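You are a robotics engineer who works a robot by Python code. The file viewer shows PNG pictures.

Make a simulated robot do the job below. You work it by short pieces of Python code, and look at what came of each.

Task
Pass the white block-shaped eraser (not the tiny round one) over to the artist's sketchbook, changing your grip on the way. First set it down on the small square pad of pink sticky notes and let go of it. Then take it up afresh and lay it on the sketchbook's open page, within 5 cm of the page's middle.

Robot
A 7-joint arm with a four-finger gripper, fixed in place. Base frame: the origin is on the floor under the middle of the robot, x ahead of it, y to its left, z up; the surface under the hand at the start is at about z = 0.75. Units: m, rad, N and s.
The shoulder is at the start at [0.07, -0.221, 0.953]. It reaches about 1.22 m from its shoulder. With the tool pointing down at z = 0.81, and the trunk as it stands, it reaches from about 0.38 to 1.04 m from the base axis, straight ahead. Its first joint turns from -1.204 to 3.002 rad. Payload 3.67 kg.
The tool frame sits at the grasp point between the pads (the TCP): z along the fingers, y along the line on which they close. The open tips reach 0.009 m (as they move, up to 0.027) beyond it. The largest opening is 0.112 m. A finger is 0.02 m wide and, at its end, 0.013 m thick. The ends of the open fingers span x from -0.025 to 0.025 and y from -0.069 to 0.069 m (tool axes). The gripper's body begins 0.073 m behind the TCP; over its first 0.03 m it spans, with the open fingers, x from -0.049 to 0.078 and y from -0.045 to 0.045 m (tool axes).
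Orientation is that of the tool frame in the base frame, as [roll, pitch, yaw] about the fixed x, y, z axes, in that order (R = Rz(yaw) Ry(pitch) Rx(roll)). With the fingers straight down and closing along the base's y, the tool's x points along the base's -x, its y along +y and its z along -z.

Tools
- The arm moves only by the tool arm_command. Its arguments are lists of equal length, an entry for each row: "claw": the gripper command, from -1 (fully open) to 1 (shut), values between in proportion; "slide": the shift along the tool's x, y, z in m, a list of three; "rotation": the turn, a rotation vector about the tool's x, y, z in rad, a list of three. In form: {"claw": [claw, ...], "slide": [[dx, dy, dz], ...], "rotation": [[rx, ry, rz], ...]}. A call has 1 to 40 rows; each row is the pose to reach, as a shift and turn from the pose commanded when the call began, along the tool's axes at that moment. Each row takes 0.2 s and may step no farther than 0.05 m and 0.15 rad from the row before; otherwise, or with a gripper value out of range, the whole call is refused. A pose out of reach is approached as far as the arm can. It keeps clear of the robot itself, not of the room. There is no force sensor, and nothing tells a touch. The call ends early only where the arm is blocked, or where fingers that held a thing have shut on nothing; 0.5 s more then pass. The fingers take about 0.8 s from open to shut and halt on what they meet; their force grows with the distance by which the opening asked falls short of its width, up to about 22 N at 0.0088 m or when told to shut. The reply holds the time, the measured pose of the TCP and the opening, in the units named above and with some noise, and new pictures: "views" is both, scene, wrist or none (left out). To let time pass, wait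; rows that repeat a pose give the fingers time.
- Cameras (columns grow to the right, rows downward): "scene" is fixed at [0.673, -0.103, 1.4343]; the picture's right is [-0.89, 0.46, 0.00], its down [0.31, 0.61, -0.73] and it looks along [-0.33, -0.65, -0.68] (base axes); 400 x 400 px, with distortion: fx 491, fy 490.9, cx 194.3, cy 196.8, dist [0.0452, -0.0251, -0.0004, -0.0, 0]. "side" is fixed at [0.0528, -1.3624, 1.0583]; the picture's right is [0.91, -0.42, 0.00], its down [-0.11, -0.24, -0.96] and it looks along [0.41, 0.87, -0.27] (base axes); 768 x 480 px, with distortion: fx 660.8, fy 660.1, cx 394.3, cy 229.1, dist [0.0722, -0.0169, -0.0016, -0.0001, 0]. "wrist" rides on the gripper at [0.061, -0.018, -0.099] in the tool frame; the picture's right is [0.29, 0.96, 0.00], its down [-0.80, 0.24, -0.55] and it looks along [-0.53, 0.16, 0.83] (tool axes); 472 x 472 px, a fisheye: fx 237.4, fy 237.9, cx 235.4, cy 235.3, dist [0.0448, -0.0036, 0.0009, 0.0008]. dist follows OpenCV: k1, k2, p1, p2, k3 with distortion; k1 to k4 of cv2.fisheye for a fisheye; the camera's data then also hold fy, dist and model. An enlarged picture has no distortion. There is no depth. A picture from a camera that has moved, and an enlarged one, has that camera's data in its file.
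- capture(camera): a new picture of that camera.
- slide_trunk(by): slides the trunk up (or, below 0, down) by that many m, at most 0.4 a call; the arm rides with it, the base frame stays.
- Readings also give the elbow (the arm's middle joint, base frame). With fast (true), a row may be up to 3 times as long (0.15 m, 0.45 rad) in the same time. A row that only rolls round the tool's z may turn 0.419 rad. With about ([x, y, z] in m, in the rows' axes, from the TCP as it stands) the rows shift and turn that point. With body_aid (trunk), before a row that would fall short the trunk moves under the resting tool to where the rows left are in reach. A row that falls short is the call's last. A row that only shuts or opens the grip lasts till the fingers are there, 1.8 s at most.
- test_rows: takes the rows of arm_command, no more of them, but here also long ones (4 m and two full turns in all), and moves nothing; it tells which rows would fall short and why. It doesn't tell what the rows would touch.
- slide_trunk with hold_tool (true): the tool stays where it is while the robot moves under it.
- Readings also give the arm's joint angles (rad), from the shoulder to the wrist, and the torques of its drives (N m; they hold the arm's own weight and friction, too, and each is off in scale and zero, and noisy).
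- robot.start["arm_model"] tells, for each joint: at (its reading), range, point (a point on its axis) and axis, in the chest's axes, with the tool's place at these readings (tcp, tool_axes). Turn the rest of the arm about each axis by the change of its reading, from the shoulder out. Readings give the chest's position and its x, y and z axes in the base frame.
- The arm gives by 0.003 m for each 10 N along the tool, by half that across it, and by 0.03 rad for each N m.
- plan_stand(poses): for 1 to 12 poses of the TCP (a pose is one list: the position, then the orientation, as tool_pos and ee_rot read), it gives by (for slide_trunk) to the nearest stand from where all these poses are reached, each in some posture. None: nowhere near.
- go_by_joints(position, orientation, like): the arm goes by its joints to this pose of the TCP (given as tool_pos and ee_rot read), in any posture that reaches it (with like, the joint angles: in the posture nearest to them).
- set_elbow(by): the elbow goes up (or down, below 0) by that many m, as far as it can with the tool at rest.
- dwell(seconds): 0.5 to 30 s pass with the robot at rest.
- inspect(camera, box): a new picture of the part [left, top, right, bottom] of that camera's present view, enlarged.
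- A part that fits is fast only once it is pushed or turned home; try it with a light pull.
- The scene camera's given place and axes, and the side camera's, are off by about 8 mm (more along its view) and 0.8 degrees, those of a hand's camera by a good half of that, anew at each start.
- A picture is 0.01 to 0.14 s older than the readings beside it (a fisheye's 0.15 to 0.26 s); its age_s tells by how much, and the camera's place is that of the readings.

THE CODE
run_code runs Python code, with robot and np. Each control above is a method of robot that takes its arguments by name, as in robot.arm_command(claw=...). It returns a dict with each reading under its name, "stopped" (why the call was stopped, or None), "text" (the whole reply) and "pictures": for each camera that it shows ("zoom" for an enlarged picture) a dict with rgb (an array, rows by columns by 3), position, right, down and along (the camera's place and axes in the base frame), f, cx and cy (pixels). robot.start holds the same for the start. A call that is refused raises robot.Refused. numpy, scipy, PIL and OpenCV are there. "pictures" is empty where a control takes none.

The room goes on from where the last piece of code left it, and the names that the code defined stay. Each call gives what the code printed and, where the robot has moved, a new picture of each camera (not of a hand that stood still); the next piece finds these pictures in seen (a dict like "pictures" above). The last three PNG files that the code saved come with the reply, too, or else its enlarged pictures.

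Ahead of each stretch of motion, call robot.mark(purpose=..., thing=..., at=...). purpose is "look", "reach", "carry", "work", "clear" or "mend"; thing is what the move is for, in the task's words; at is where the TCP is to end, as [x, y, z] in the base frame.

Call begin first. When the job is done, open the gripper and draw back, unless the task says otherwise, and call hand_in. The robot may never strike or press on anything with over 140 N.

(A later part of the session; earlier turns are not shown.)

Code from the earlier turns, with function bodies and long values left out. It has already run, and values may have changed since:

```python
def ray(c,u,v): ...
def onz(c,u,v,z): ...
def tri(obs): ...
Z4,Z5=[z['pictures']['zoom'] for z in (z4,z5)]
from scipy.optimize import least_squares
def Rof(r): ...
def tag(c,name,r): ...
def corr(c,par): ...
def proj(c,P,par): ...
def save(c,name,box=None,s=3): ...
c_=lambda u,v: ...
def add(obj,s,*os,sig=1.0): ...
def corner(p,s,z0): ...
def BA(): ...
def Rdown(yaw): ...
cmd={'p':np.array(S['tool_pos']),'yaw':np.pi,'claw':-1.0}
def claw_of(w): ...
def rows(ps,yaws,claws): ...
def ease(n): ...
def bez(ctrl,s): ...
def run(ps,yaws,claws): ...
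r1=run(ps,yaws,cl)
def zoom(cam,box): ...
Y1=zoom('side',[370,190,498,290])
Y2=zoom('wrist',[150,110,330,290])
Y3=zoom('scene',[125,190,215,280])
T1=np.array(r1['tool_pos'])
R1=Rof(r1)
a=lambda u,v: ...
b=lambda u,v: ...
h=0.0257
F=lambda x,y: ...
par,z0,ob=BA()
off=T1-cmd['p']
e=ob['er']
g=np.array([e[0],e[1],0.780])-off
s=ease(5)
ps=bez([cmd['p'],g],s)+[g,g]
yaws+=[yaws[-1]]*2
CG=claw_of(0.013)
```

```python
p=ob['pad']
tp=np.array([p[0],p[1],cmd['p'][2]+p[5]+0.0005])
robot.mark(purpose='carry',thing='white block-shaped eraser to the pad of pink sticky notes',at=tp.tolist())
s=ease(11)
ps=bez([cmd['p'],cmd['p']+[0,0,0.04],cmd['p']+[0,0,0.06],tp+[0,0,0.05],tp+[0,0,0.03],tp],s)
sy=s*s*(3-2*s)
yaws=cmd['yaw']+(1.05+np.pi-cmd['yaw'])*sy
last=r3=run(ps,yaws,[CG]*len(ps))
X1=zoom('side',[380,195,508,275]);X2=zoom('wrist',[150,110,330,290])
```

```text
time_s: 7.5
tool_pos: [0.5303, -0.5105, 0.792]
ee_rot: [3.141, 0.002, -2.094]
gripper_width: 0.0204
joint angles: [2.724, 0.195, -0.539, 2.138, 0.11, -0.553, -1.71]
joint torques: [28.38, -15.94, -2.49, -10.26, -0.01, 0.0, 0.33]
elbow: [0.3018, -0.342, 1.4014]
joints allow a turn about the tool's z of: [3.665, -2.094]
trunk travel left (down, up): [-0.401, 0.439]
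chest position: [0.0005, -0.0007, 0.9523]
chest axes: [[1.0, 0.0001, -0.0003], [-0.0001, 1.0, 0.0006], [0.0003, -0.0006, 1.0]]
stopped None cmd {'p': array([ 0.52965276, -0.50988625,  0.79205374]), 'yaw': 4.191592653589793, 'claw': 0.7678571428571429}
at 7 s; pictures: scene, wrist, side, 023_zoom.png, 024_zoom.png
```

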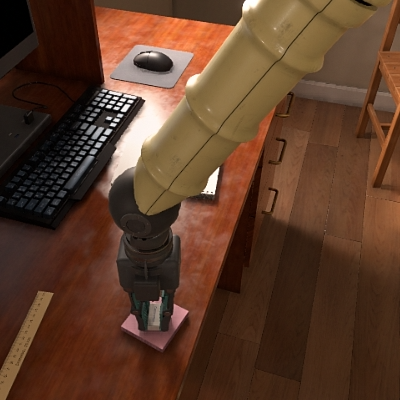

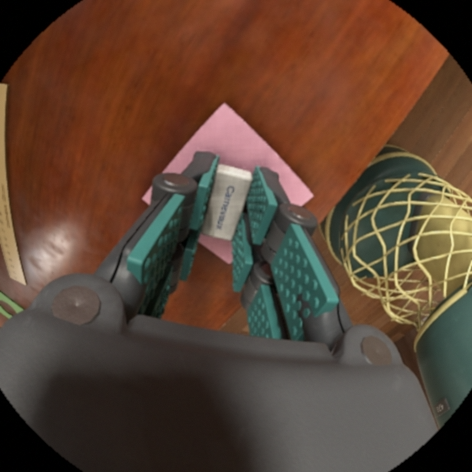

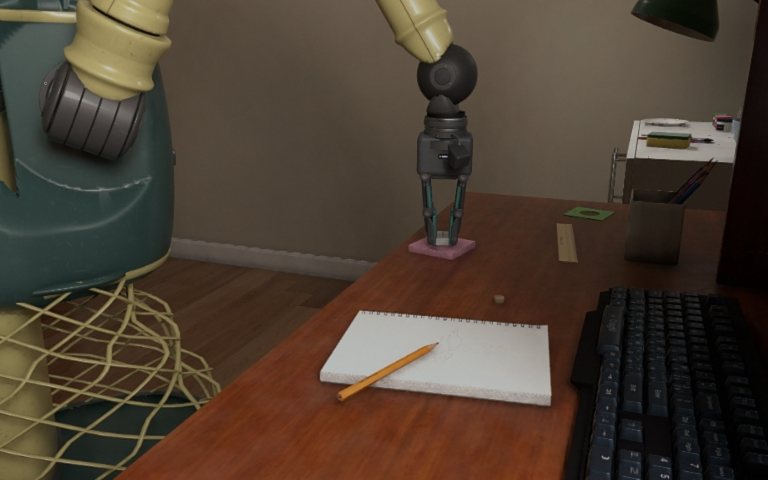

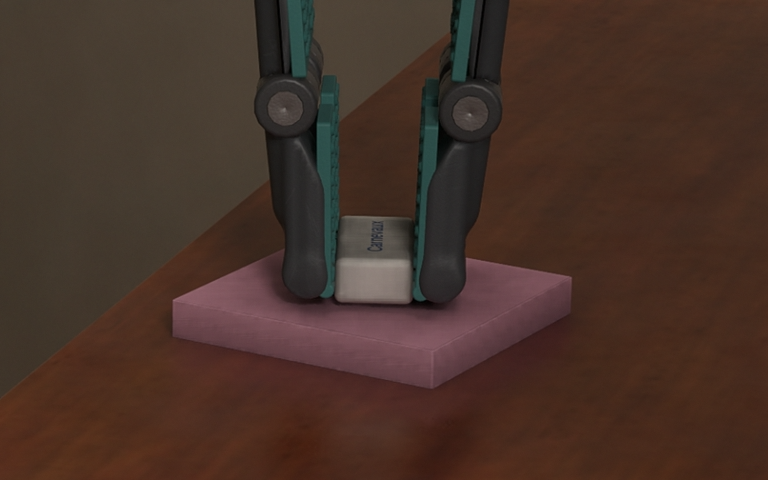

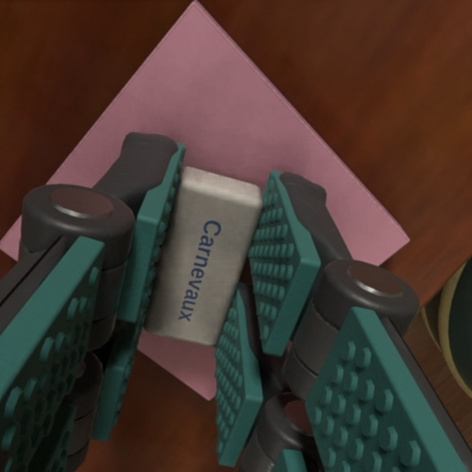

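```python
tp2=cmd['p']-[0,0,0.0013]
run([tp2],[cmd['yaw']],[CG])
up=tp2+[0,0,0.04]
robot.mark(purpose='clear',thing='white block-shaped eraser on the pad of pink sticky notes',at=up.tolist())
CO=claw_of(0.05)
ps=[tp2]+bez([tp2,up],ease(4))
last=r4=run(ps,[cmd['yaw']]*5,[CO]*5)
X1=zoom('side',[380,195,508,275]);X2=zoom('wrist',[150,110,330,290])
```

```text
time_s: 8.0
tool_pos: [0.53, -0.51, 0.7897]
ee_rot: [3.139, 0.002, -2.091]
gripper_width: 0.0204
joint angles: [2.723, 0.197, -0.538, 2.14, 0.108, -0.55, -1.71]
joint torques: [28.74, -15.72, -2.42, -9.9, -0.08, 0.09, 0.36]
elbow: [0.3018, -0.342, 1.4014]
joints allow a turn about the tool's z of: [3.84, -2.094]
trunk travel left (down, up): [-0.401, 0.439]
chest position: [0.0005, -0.0006, 0.9523]
chest axes: [[1.0, 0.0, -0.0002], [0.0, 1.0, 0.0005], [0.0002, -0.0005, 1.0]]
stopped None cmd {'p': array([ 0.52965276, -0.50988625,  0.79075374]), 'yaw': 4.191592653589793, 'claw': 0.7678571428571429}
time_s: 9.9
tool_pos: [0.5301, -0.5092, 0.8297]
ee_rot: [3.14, 0.002, -2.092]
gripper_width: 0.0498
joint angles: [2.782, 0.164, -0.55, 2.126, 0.094, -0.63, -1.696]
joint torques: [26.35, -16.33, -2.66, -10.83, -0.06, 0.18, 0.35]
elbow: [0.2782, -0.3226, 1.4195]
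joints allow a turn about the tool's z of: [2.967, -1.92]
trunk travel left (down, up): [-0.401, 0.439]
chest position: [0.0005, -0.0005, 0.9523]
chest axes: [[1.0, 0.0, -0.0002], [0.0, 1.0, 0.0004], [0.0002, -0.0004, 1.0]]
stopped None cmd {'p': array([ 0.52965276, -0.50988625,  0.83075374]), 'yaw': 4.191592653589793, 'claw': 0.1071428571428571}
at 10 s; pictures: scene, wrist, side, 028_zoom.png, 029_zoom.png
```

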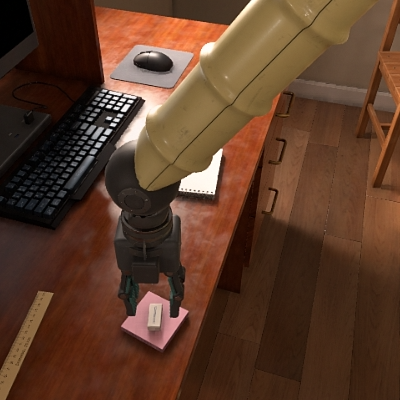

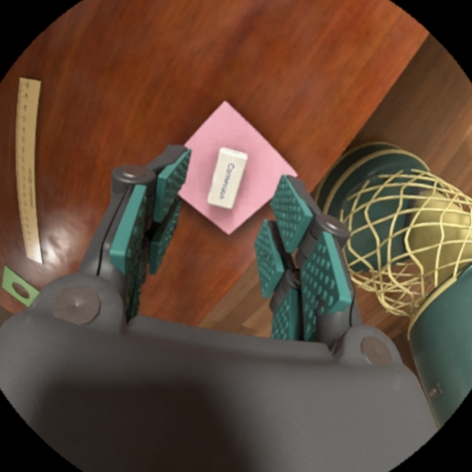

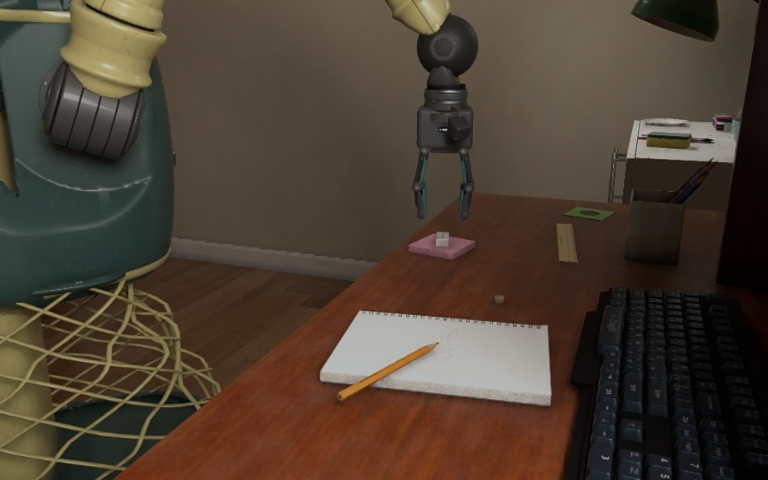

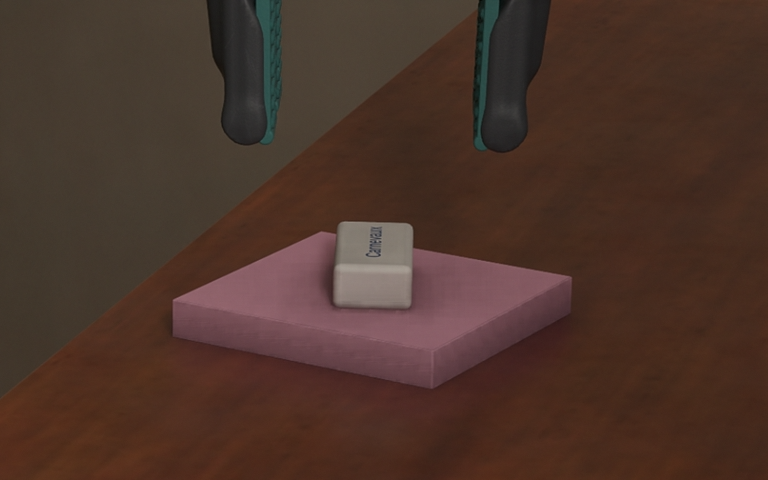

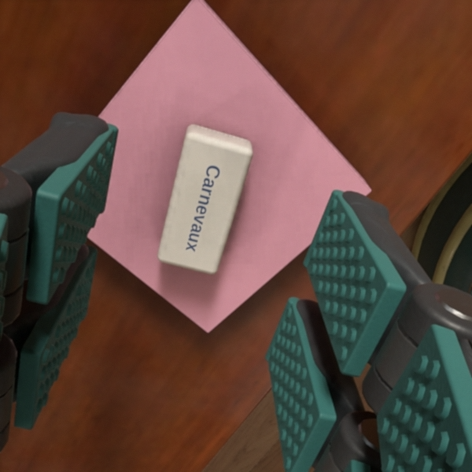

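```python
def onz2(c,u,v,z):
    o,A=corr(c,par);d=A@[(u-c['cx'])/c['f'],(v-c['cy'])/c['f'],1];return o+d*(z-o[2])/d[2]
zt=z0+ob['pad'][5]+ob['er'][5]
C=np.array([onz2(X2,u,v,zt) for u,v in ((187,133),(254,152),(216.5,275),(157,260.5))])
ec=C.mean(0);d=(C[2]+C[3]-C[0]-C[1])/2;ey=np.arctan2(d[1],d[0])
print(C.round(4),ec.round(4),np.linalg.norm(d),ey)
E=[ec[0],ec[1],ey,*ob['er'][3:]]
print([proj(X1,corner(E,s_,z0+ob['pad'][5]),par).round(0) for s_ in ((-1,1,1),(-1,-1,1),(1,1,1),(1,-1,1),(-1,1,0),(-1,-1,0))])
B=ob['book'];zb=z0+B[5]
tip=onz2(Z4,201,213,zb+0.0035);end=onz2(Z4,316,122,zb+0.0035);print('pencil',tip,end,onz2(Z5,396,205,zb+0.0035),'book',B[:2],zb)
ux=np.array([np.cos(B[2]),np.sin(B[2])]);uy=np.array([-ux[1],ux[0]])
pl=B[:2]+0.028*ux+0.004*uy
pts=np.array([pl+x*ux+y*uy for x in np.linspace(-.025,.025,11) for y in (-.046,-.033,-.02,.02,.033,.046)])
L=np.array([tip[:2]+t*(end-tip)[:2] for t in np.linspace(0,1,200)])
print('place',pl,'finger to pencil axis',np.linalg.norm(pts[:,None]-L[None],axis=2).min())
g2=np.array([ec[0],ec[1],0.7912])
n=9;s=ease(n);tt=np.arange(1,n+1)/n
sy=np.r_[ease(7),1,1]
# turn limited to 0.15 rad a row while sliding
n=13;s=ease(n);w=np.array([.6,1,1,1,1,1,1,1,1,1,.9,.5,0]);sy=np.cumsum(w)/w.sum()
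ps=bez([cmd['p'],g2],s);yaws=cmd['yaw']+(ey+np.pi/2-cmd['yaw'])*sy
cl=list(cmd['claw']+(claw_of(0.066)-cmd['claw'])*np.minimum(1,np.arange(1,n+1)/3))
print(np.abs(np.diff(yaws)).max(),robot.test_rows(**rows(ps,yaws,cl))['text'])
```

```text
[[ 0.5296 -0.5313  0.7721]
 [ 0.5126 -0.5217  0.7721]
 [ 0.5324 -0.4862  0.7721]
 [ 0.5495 -0.4957  0.7721]] [ 0.531  -0.5087  0.7721] 0.04071297217989378 1.061715131111281
[array([338., 265.]), array([415., 267.]), array([341., 221.]), array([416., 223.]), array([337., 308.]), array([414., 310.])]
pencil [ 0.35067423 -0.83025236  0.76609265] [ 0.22167685 -0.8899083   0.76609265] [ 0.35065052 -0.83111505  0.76609265] book [ 0.35288068 -0.83405443] 0.7625926477777879
place [ 0.37789839 -0.84724966] finger to pencil axis 0.014810961659290831
0.1417346541530562 every row is in reach
at 10 s; pictures: scene, wrist, side
```

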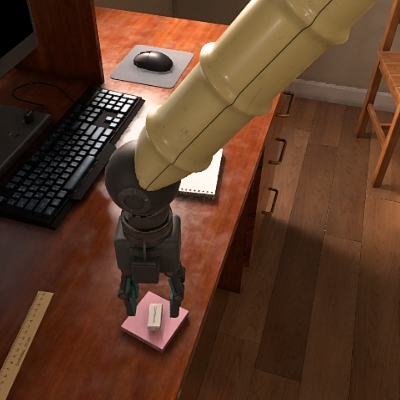

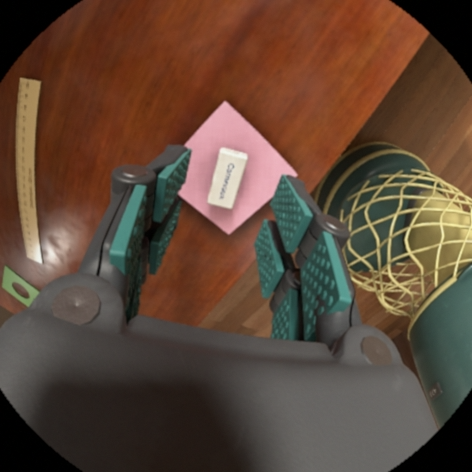

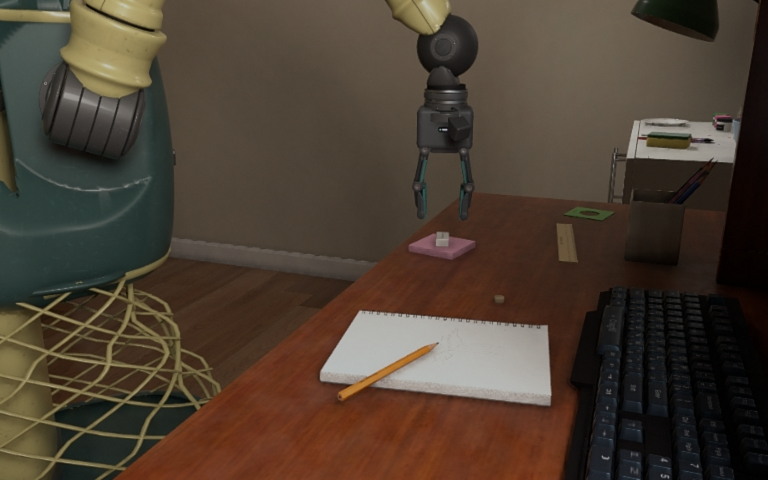

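```python
g2=np.array([0.5303,-0.5087,0.7910])
robot.mark(purpose='reach',thing='white block-shaped eraser, afresh with a changed grip',at=g2.tolist())
ps=bez([cmd['p'],g2],s**1.5)
last=r5=run(ps,yaws,cl)
X1=zoom('side',[380,195,508,275]);X2=zoom('wrist',[150,110,330,290])
```

```text
time_s: 12.7
tool_pos: [0.5299, -0.5084, 0.7889]
ee_rot: [-3.14, -0.004, 2.634]
gripper_width: 0.0668
joint angles: [2.529, -0.068, -0.731, 2.14, 0.723, -0.696, -0.698]
joint torques: [33.67, -8.0, -9.3, -8.52, -0.09, 0.13, 0.29]
elbow: [0.3875, -0.2093, 1.3627]
joints allow a turn about the tool's z of: [2.094, -3.665]
trunk travel left (down, up): [-0.401, 0.439]
chest position: [0.0007, -0.0004, 0.9519]
chest axes: [[1.0, -0.0001, -0.0005], [0.0001, 1.0, 0.0003], [0.0005, -0.0003, 1.0]]
stopped None cmd {'p': array([ 0.5303, -0.5087,  0.791 ]), 'yaw': 2.6325114579061775, 'claw': -0.1785714285714286}
at 13 s; pictures: scene, wrist, side, 034_zoom.png, 035_zoom.png
```

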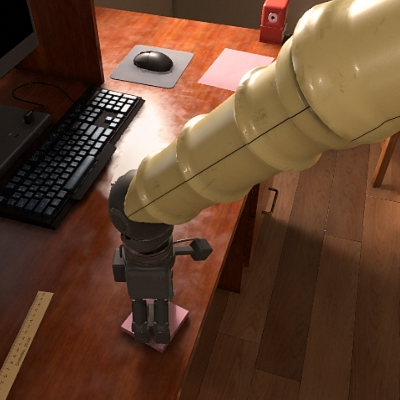

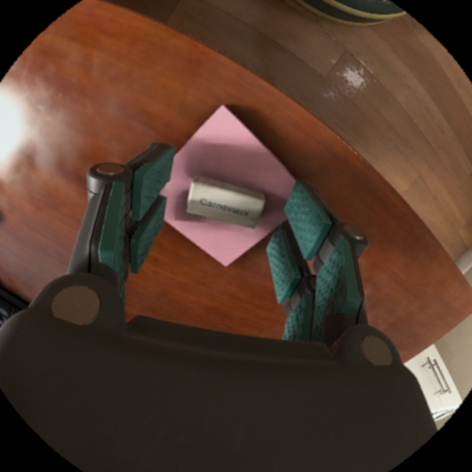

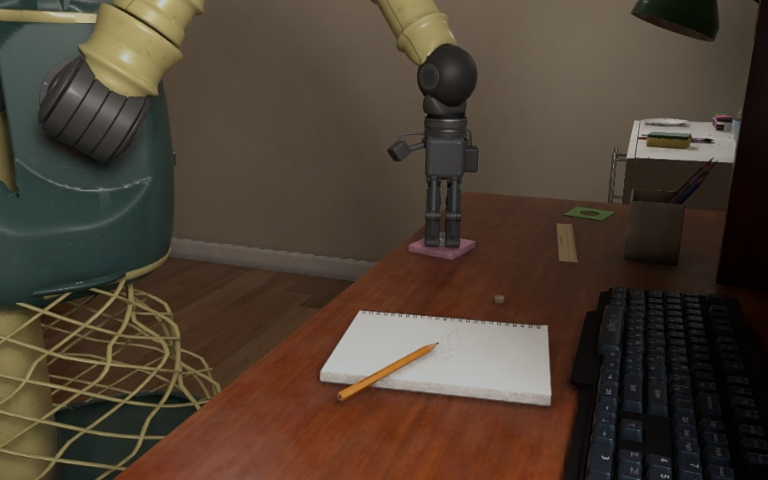

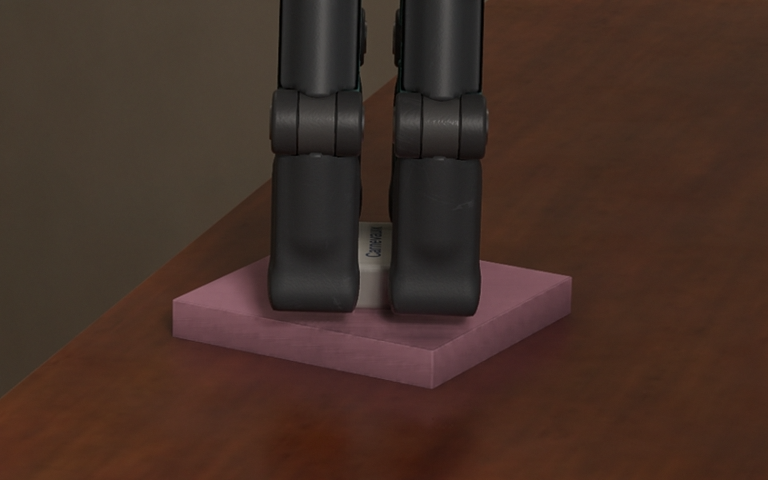

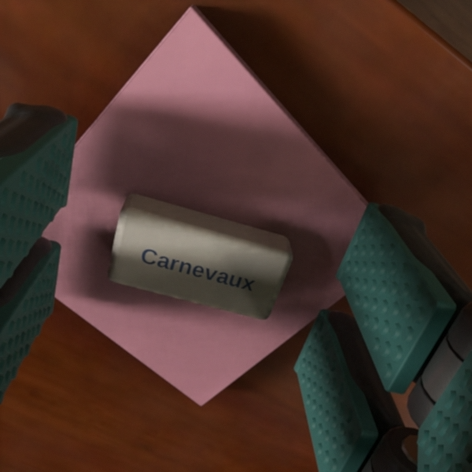

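```python
CG2=claw_of(0.034)
last=r6=run([cmd['p']],[cmd['yaw']],[CG2])
X1=zoom('side',[380,195,508,275]);X2=zoom('wrist',[150,110,330,290])
tb=np.array([pl[0],pl[1],r6['tool_pos'][2]+B[5]-ob['pad'][5]+0.003])
s=ease(16)
ps=bez([cmd['p'],cmd['p']+[0,0,0.05],cmd['p']+[0,0,0.09],tb+[0,0,0.09],tb+[0,0,0.05],tb],s)
yaws=cmd['yaw']+(B[2]+np.pi-cmd['yaw'])*s*s*(3-2*s)
print(tb,np.linalg.norm(np.diff([cmd['p']]+ps,axis=0),axis=1).round(3))
```

```text
time_s: 14.0
tool_pos: [0.5295, -0.508, 0.7887]
ee_rot: [3.142, -0.005, 2.634]
gripper_width: 0.0421
joint angles: [2.531, -0.068, -0.73, 2.14, 0.723, -0.696, -0.698]
joint torques: [33.35, -8.7, -9.1, -9.24, -0.11, 0.13, 0.32]
elbow: [0.388, -0.2132, 1.3626]
joints allow a turn about the tool's z of: [2.094, -3.665]
trunk travel left (down, up): [-0.401, 0.439]
chest position: [0.0005, -0.0005, 0.9519]
chest axes: [[1.0, 0.0, -0.0002], [0.0, 1.0, 0.0004], [0.0002, -0.0004, 1.0]]
stopped None cmd {'p': array([ 0.5303, -0.5087,  0.791 ]), 'yaw': 2.6325114579061775, 'claw': 0.3928571428571428}
[ 0.37789839 -0.84724966  0.79365273] [0.003 0.008 0.012 0.016 0.025 0.039 0.054 0.064 0.063 0.054 0.039 0.025
 0.016 0.012 0.008 0.003]
at 14 s; pictures: scene, wrist, side, 038_zoom.png, 039_zoom.png
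```

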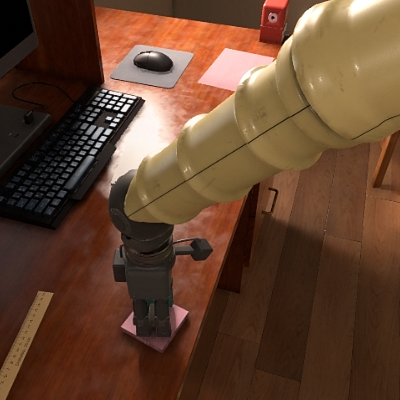

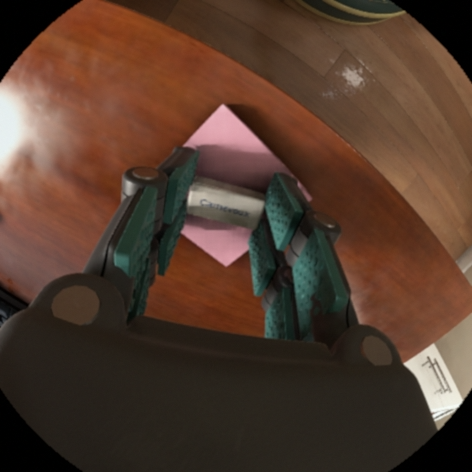

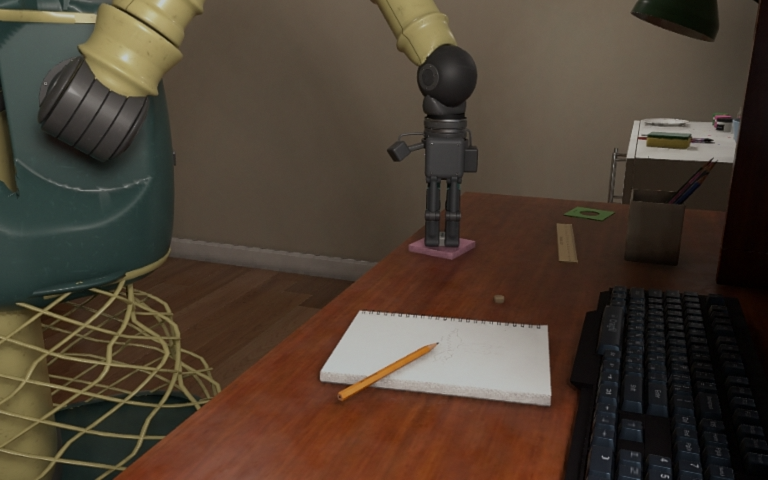

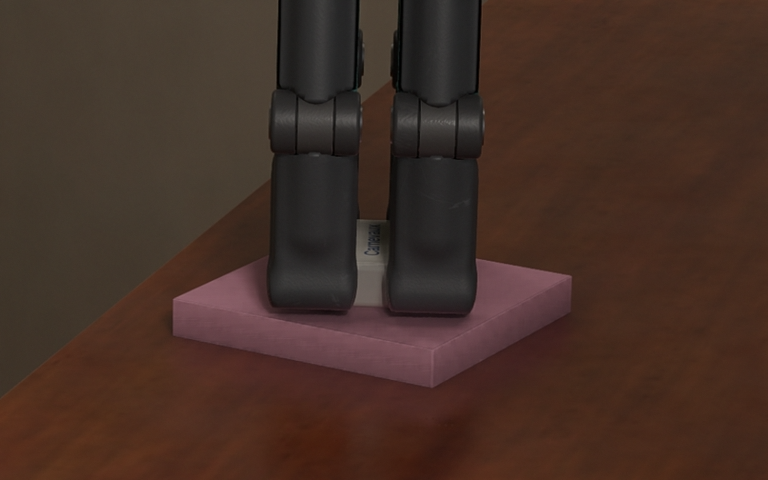

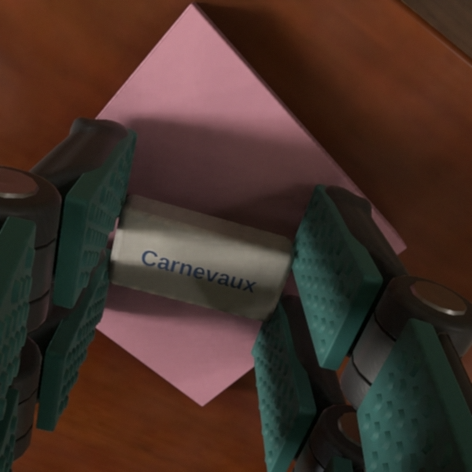

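```python
tb=np.array([pl[0],pl[1],0.7945])
u=np.linspace(0,1,400)
curve=np.array(bez([cmd['p'],cmd['p']+[0,0,0.05],cmd['p']+[0,0,0.08],tb+[0,0,0.08],tb+[0,0,0.05],tb],u))
al=np.r_[0,np.cumsum(np.linalg.norm(np.diff(curve,axis=0),axis=1))];al/=al[-1]
n=18;t=np.arange(1,n+1)/n;s=10*t**3-15*t**4+6*t**5
ps=[np.array([np.interp(x,al,curve[:,k]) for k in range(3)]) for x in s]
yaws=cmd['yaw']+(B[2]+np.pi-cmd['yaw'])*s
print(np.linalg.norm(np.diff([cmd['p']]+ps,axis=0),axis=1).max())
tx=robot.test_rows(**rows(ps,yaws,[CG2]*n))['text'];print(tx)
if 'every row is in reach' in tx:
    robot.mark(purpose='carry',thing="white block-shaped eraser to the sketchbook's open page",at=[float(pl[0]),float(pl[1]),0.791])
    last=r7=run(ps,yaws,[CG2]*n)
    X1=zoom('side',[400,300,528,380]);X2=zoom('wrist',[130,90,350,310]);X3=zoom('scene',[100,100,240,220])
```

```text
0.044822079331843206
every row is in reach
time_s: 18.4
tool_pos: [0.3785, -0.8473, 0.7943]
ee_rot: [3.138, 0.002, 2.51]
gripper_width: 0.0421
joint angles: [2.552, 0.447, -1.129, 1.747, 0.504, -0.815, -0.88]
joint torques: [24.3, -31.2, -7.82, -12.1, -0.2, 0.0, 0.25]
elbow: [0.3371, -0.4747, 1.3223]
joints allow a turn about the tool's z of: [4.363, -2.618]
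trunk travel left (down, up): [-0.401, 0.439]
chest position: [0.0005, -0.0009, 0.9524]
chest axes: [[1.0, 0.0, -0.0003], [0.0, 1.0, 0.0007], [0.0003, -0.0007, 1.0]]
stopped None cmd {'p': array([ 0.37789839, -0.84724966,  0.7945    ]), 'yaw': 2.5143411455453464, 'claw': 0.3928571428571428}
at 18 s; pictures: scene, wrist, side, 043_zoom.png, 044_zoom.png, 045_zoom.png
```

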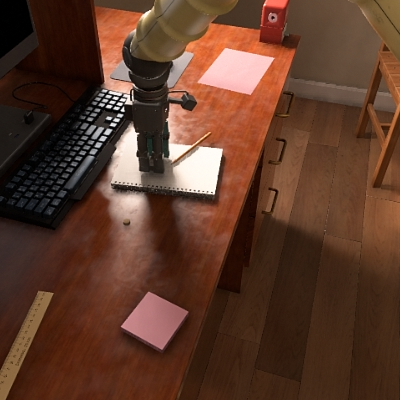

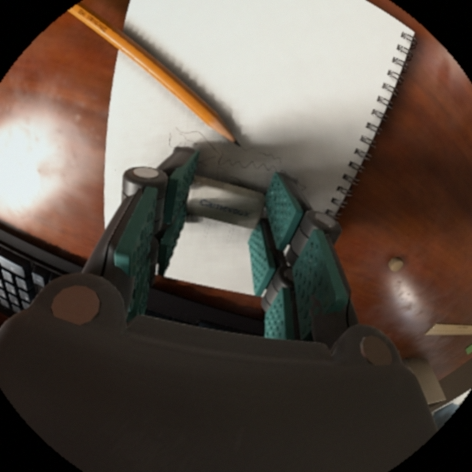

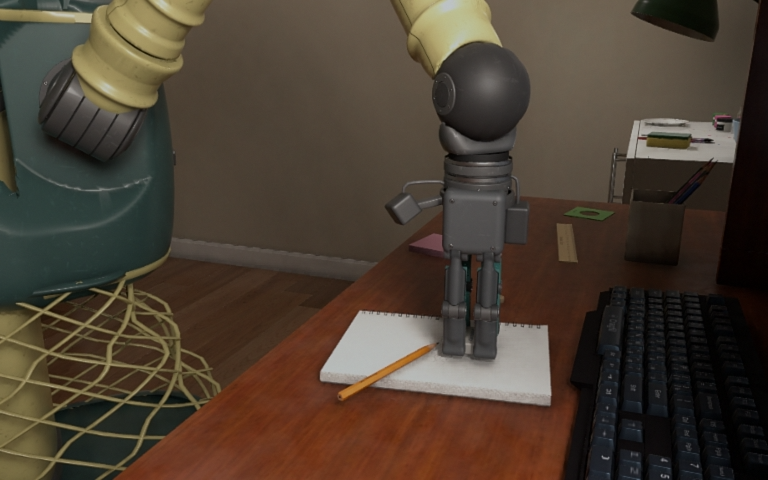

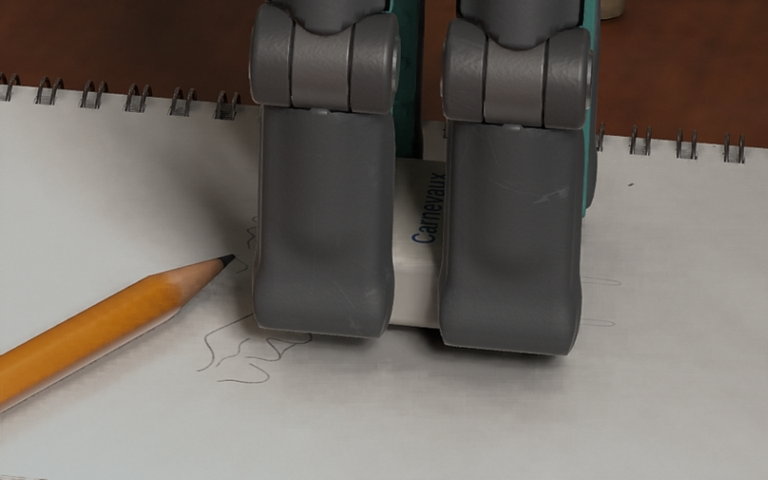

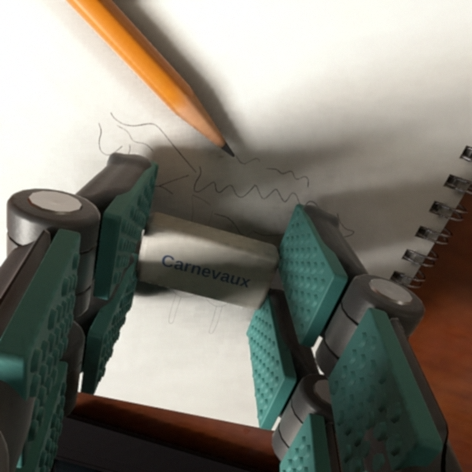

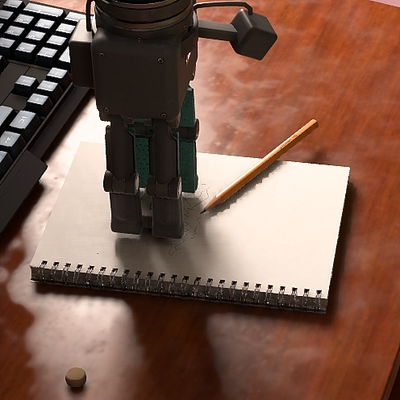

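```python
def tri2(obs):
    f=least_squares(lambda P:np.concatenate([proj(c,P,par)-[u,v] for c,u,v in obs]),[0.35,-0.83,0.76],x_scale=.01);return f.x.round(4),f.fun.round(1)
print(tri2([(X2,111,113),(X1,197,370)]));print(tri2([(X2,99,123),(X1,217,380)]));print(tri2([(X2,234,156),(X1,235,256),(X3,201,213)]))
```

```text
(array([ 0.3301, -0.8572,  0.7616]), array([ 0.1, -1.4,  0.9, -0.1]))
(array([ 0.3313, -0.8617,  0.7617]), array([ 0.1, -1.1,  0.6, -0.1]))
(array([ 0.3524, -0.8284,  0.765 ]), array([-1.3, -0.8,  0.2, -0.7, -1. ,  3.1]))
at 18 s; pictures: none, as the robot has not moved
```

```python
tb2=np.array([pl[0],pl[1],0.7908])
run([(cmd['p']+2*tb2)/3,tb2],[cmd['yaw']]*2,[CG2]*2)
up=tb2+[0,0,0.14]
robot.mark(purpose='clear',thing="white block-shaped eraser on the sketchbook's open page",at=up.tolist())
CO=claw_of(0.06)
ps=[tb2]+bez([tb2,up],ease(7))
last=r8=run(ps,[cmd['yaw']]*8,[CO,CO,CO,CO,-0.4,-0.7,-1,-1])
X1=zoom('side',[305,280,565,430]);X3=zoom('scene',[100,100,240,220]);X4=zoom('scene',[110,230,210,360])
```

```text
time_s: 19.0
tool_pos: [0.3786, -0.8446, 0.7917]
ee_rot: [3.14, 0.002, 2.51]
gripper_width: 0.0421
joint angles: [2.55, 0.45, -1.126, 1.751, 0.506, -0.808, -0.88]
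joint torques: [23.41, -29.58, -7.2, -10.53, -0.16, 0.15, 0.31]
elbow: [0.3347, -0.4761, 1.3229]
joints allow a turn about the tool's z of: [4.363, -2.618]
trunk travel left (down, up): [-0.401, 0.439]
chest position: [0.0004, -0.0006, 0.9525]
chest axes: [[1.0, 0.0, -0.0001], [0.0, 1.0, 0.0004], [0.0001, -0.0004, 1.0]]
stopped None cmd {'p': array([ 0.37789839, -0.84724966,  0.7908    ]), 'yaw': 2.5143411455453464, 'claw': 0.3928571428571428}
time_s: 21.3
tool_pos: [0.379, -0.845, 0.9314]
ee_rot: [3.141, -0.001, 2.512]
gripper_width: 0.112
joint angles: [2.628, 0.319, -1.236, 1.677, 0.447, -1.042, -0.836]
joint torques: [23.41, -30.79, -8.64, -13.23, -0.2, 0.02, 0.33]
elbow: [0.3189, -0.4183, 1.367]
joints allow a turn about the tool's z of: [4.363, -2.443]
trunk travel left (down, up): [-0.401, 0.439]
chest position: [0.0014, -0.0011, 0.9508]
chest axes: [[1.0, 0.0, -0.0003], [0.0, 1.0, 0.0007], [0.0003, -0.0007, 1.0]]
stopped None cmd {'p': array([ 0.37789839, -0.84724966,  0.9308    ]), 'yaw': 2.5143411455453464, 'claw': -1.0}
at 21 s; pictures: scene, wrist, side, 049_zoom.png, 050_zoom.png, 051_zoom.png
```

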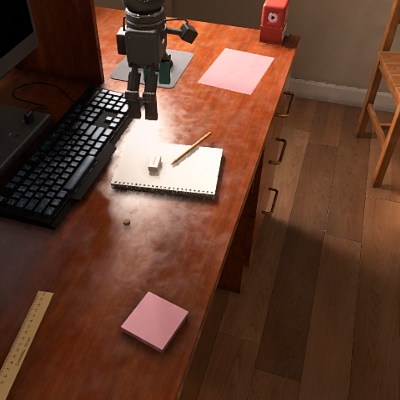

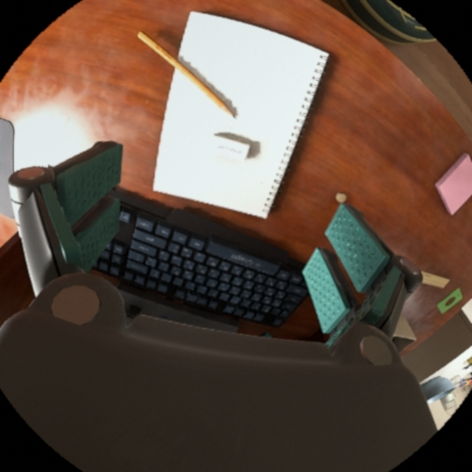

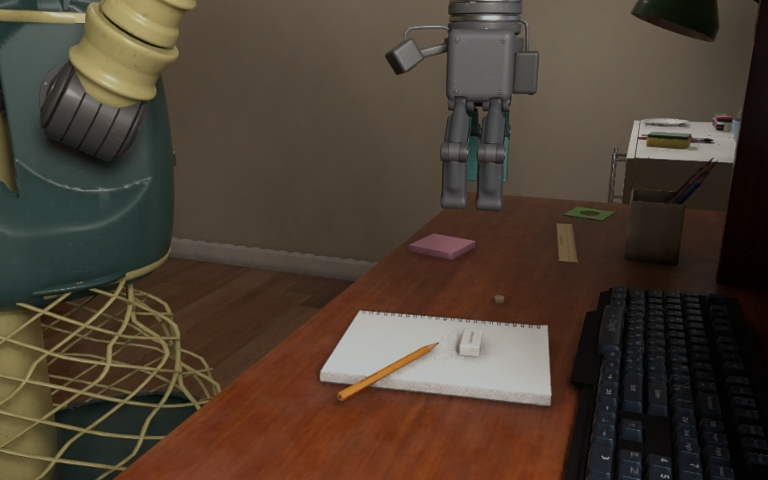

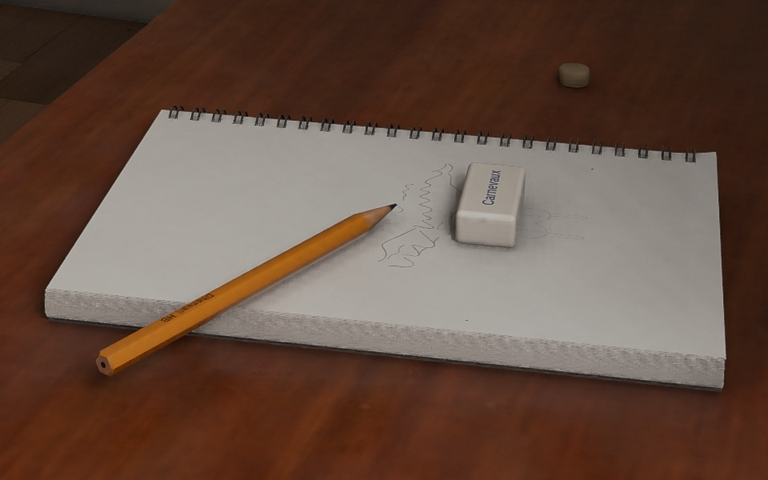

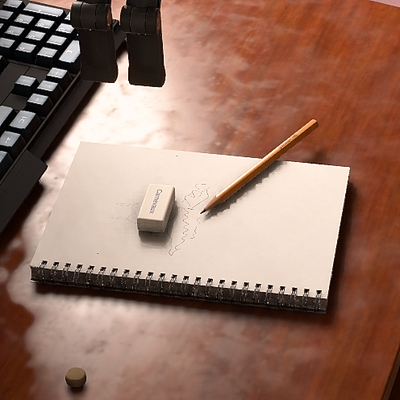

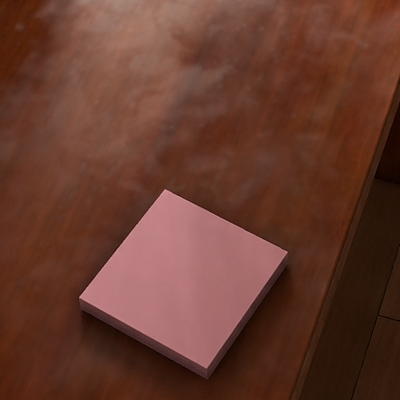

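```python
P,res=tri2([(X1,492,187),(X3,156,202)]);print(P,res,np.linalg.norm(P[:2]-B[:2]))
```

```text
[ 0.3786 -0.8473  0.7744] [-0.   0.  -0.1 -0. ] 0.02892971744278524
at 21 s; pictures: none, as the robot has not moved
```

Request:
hand_in()

```text
Handed in.
```

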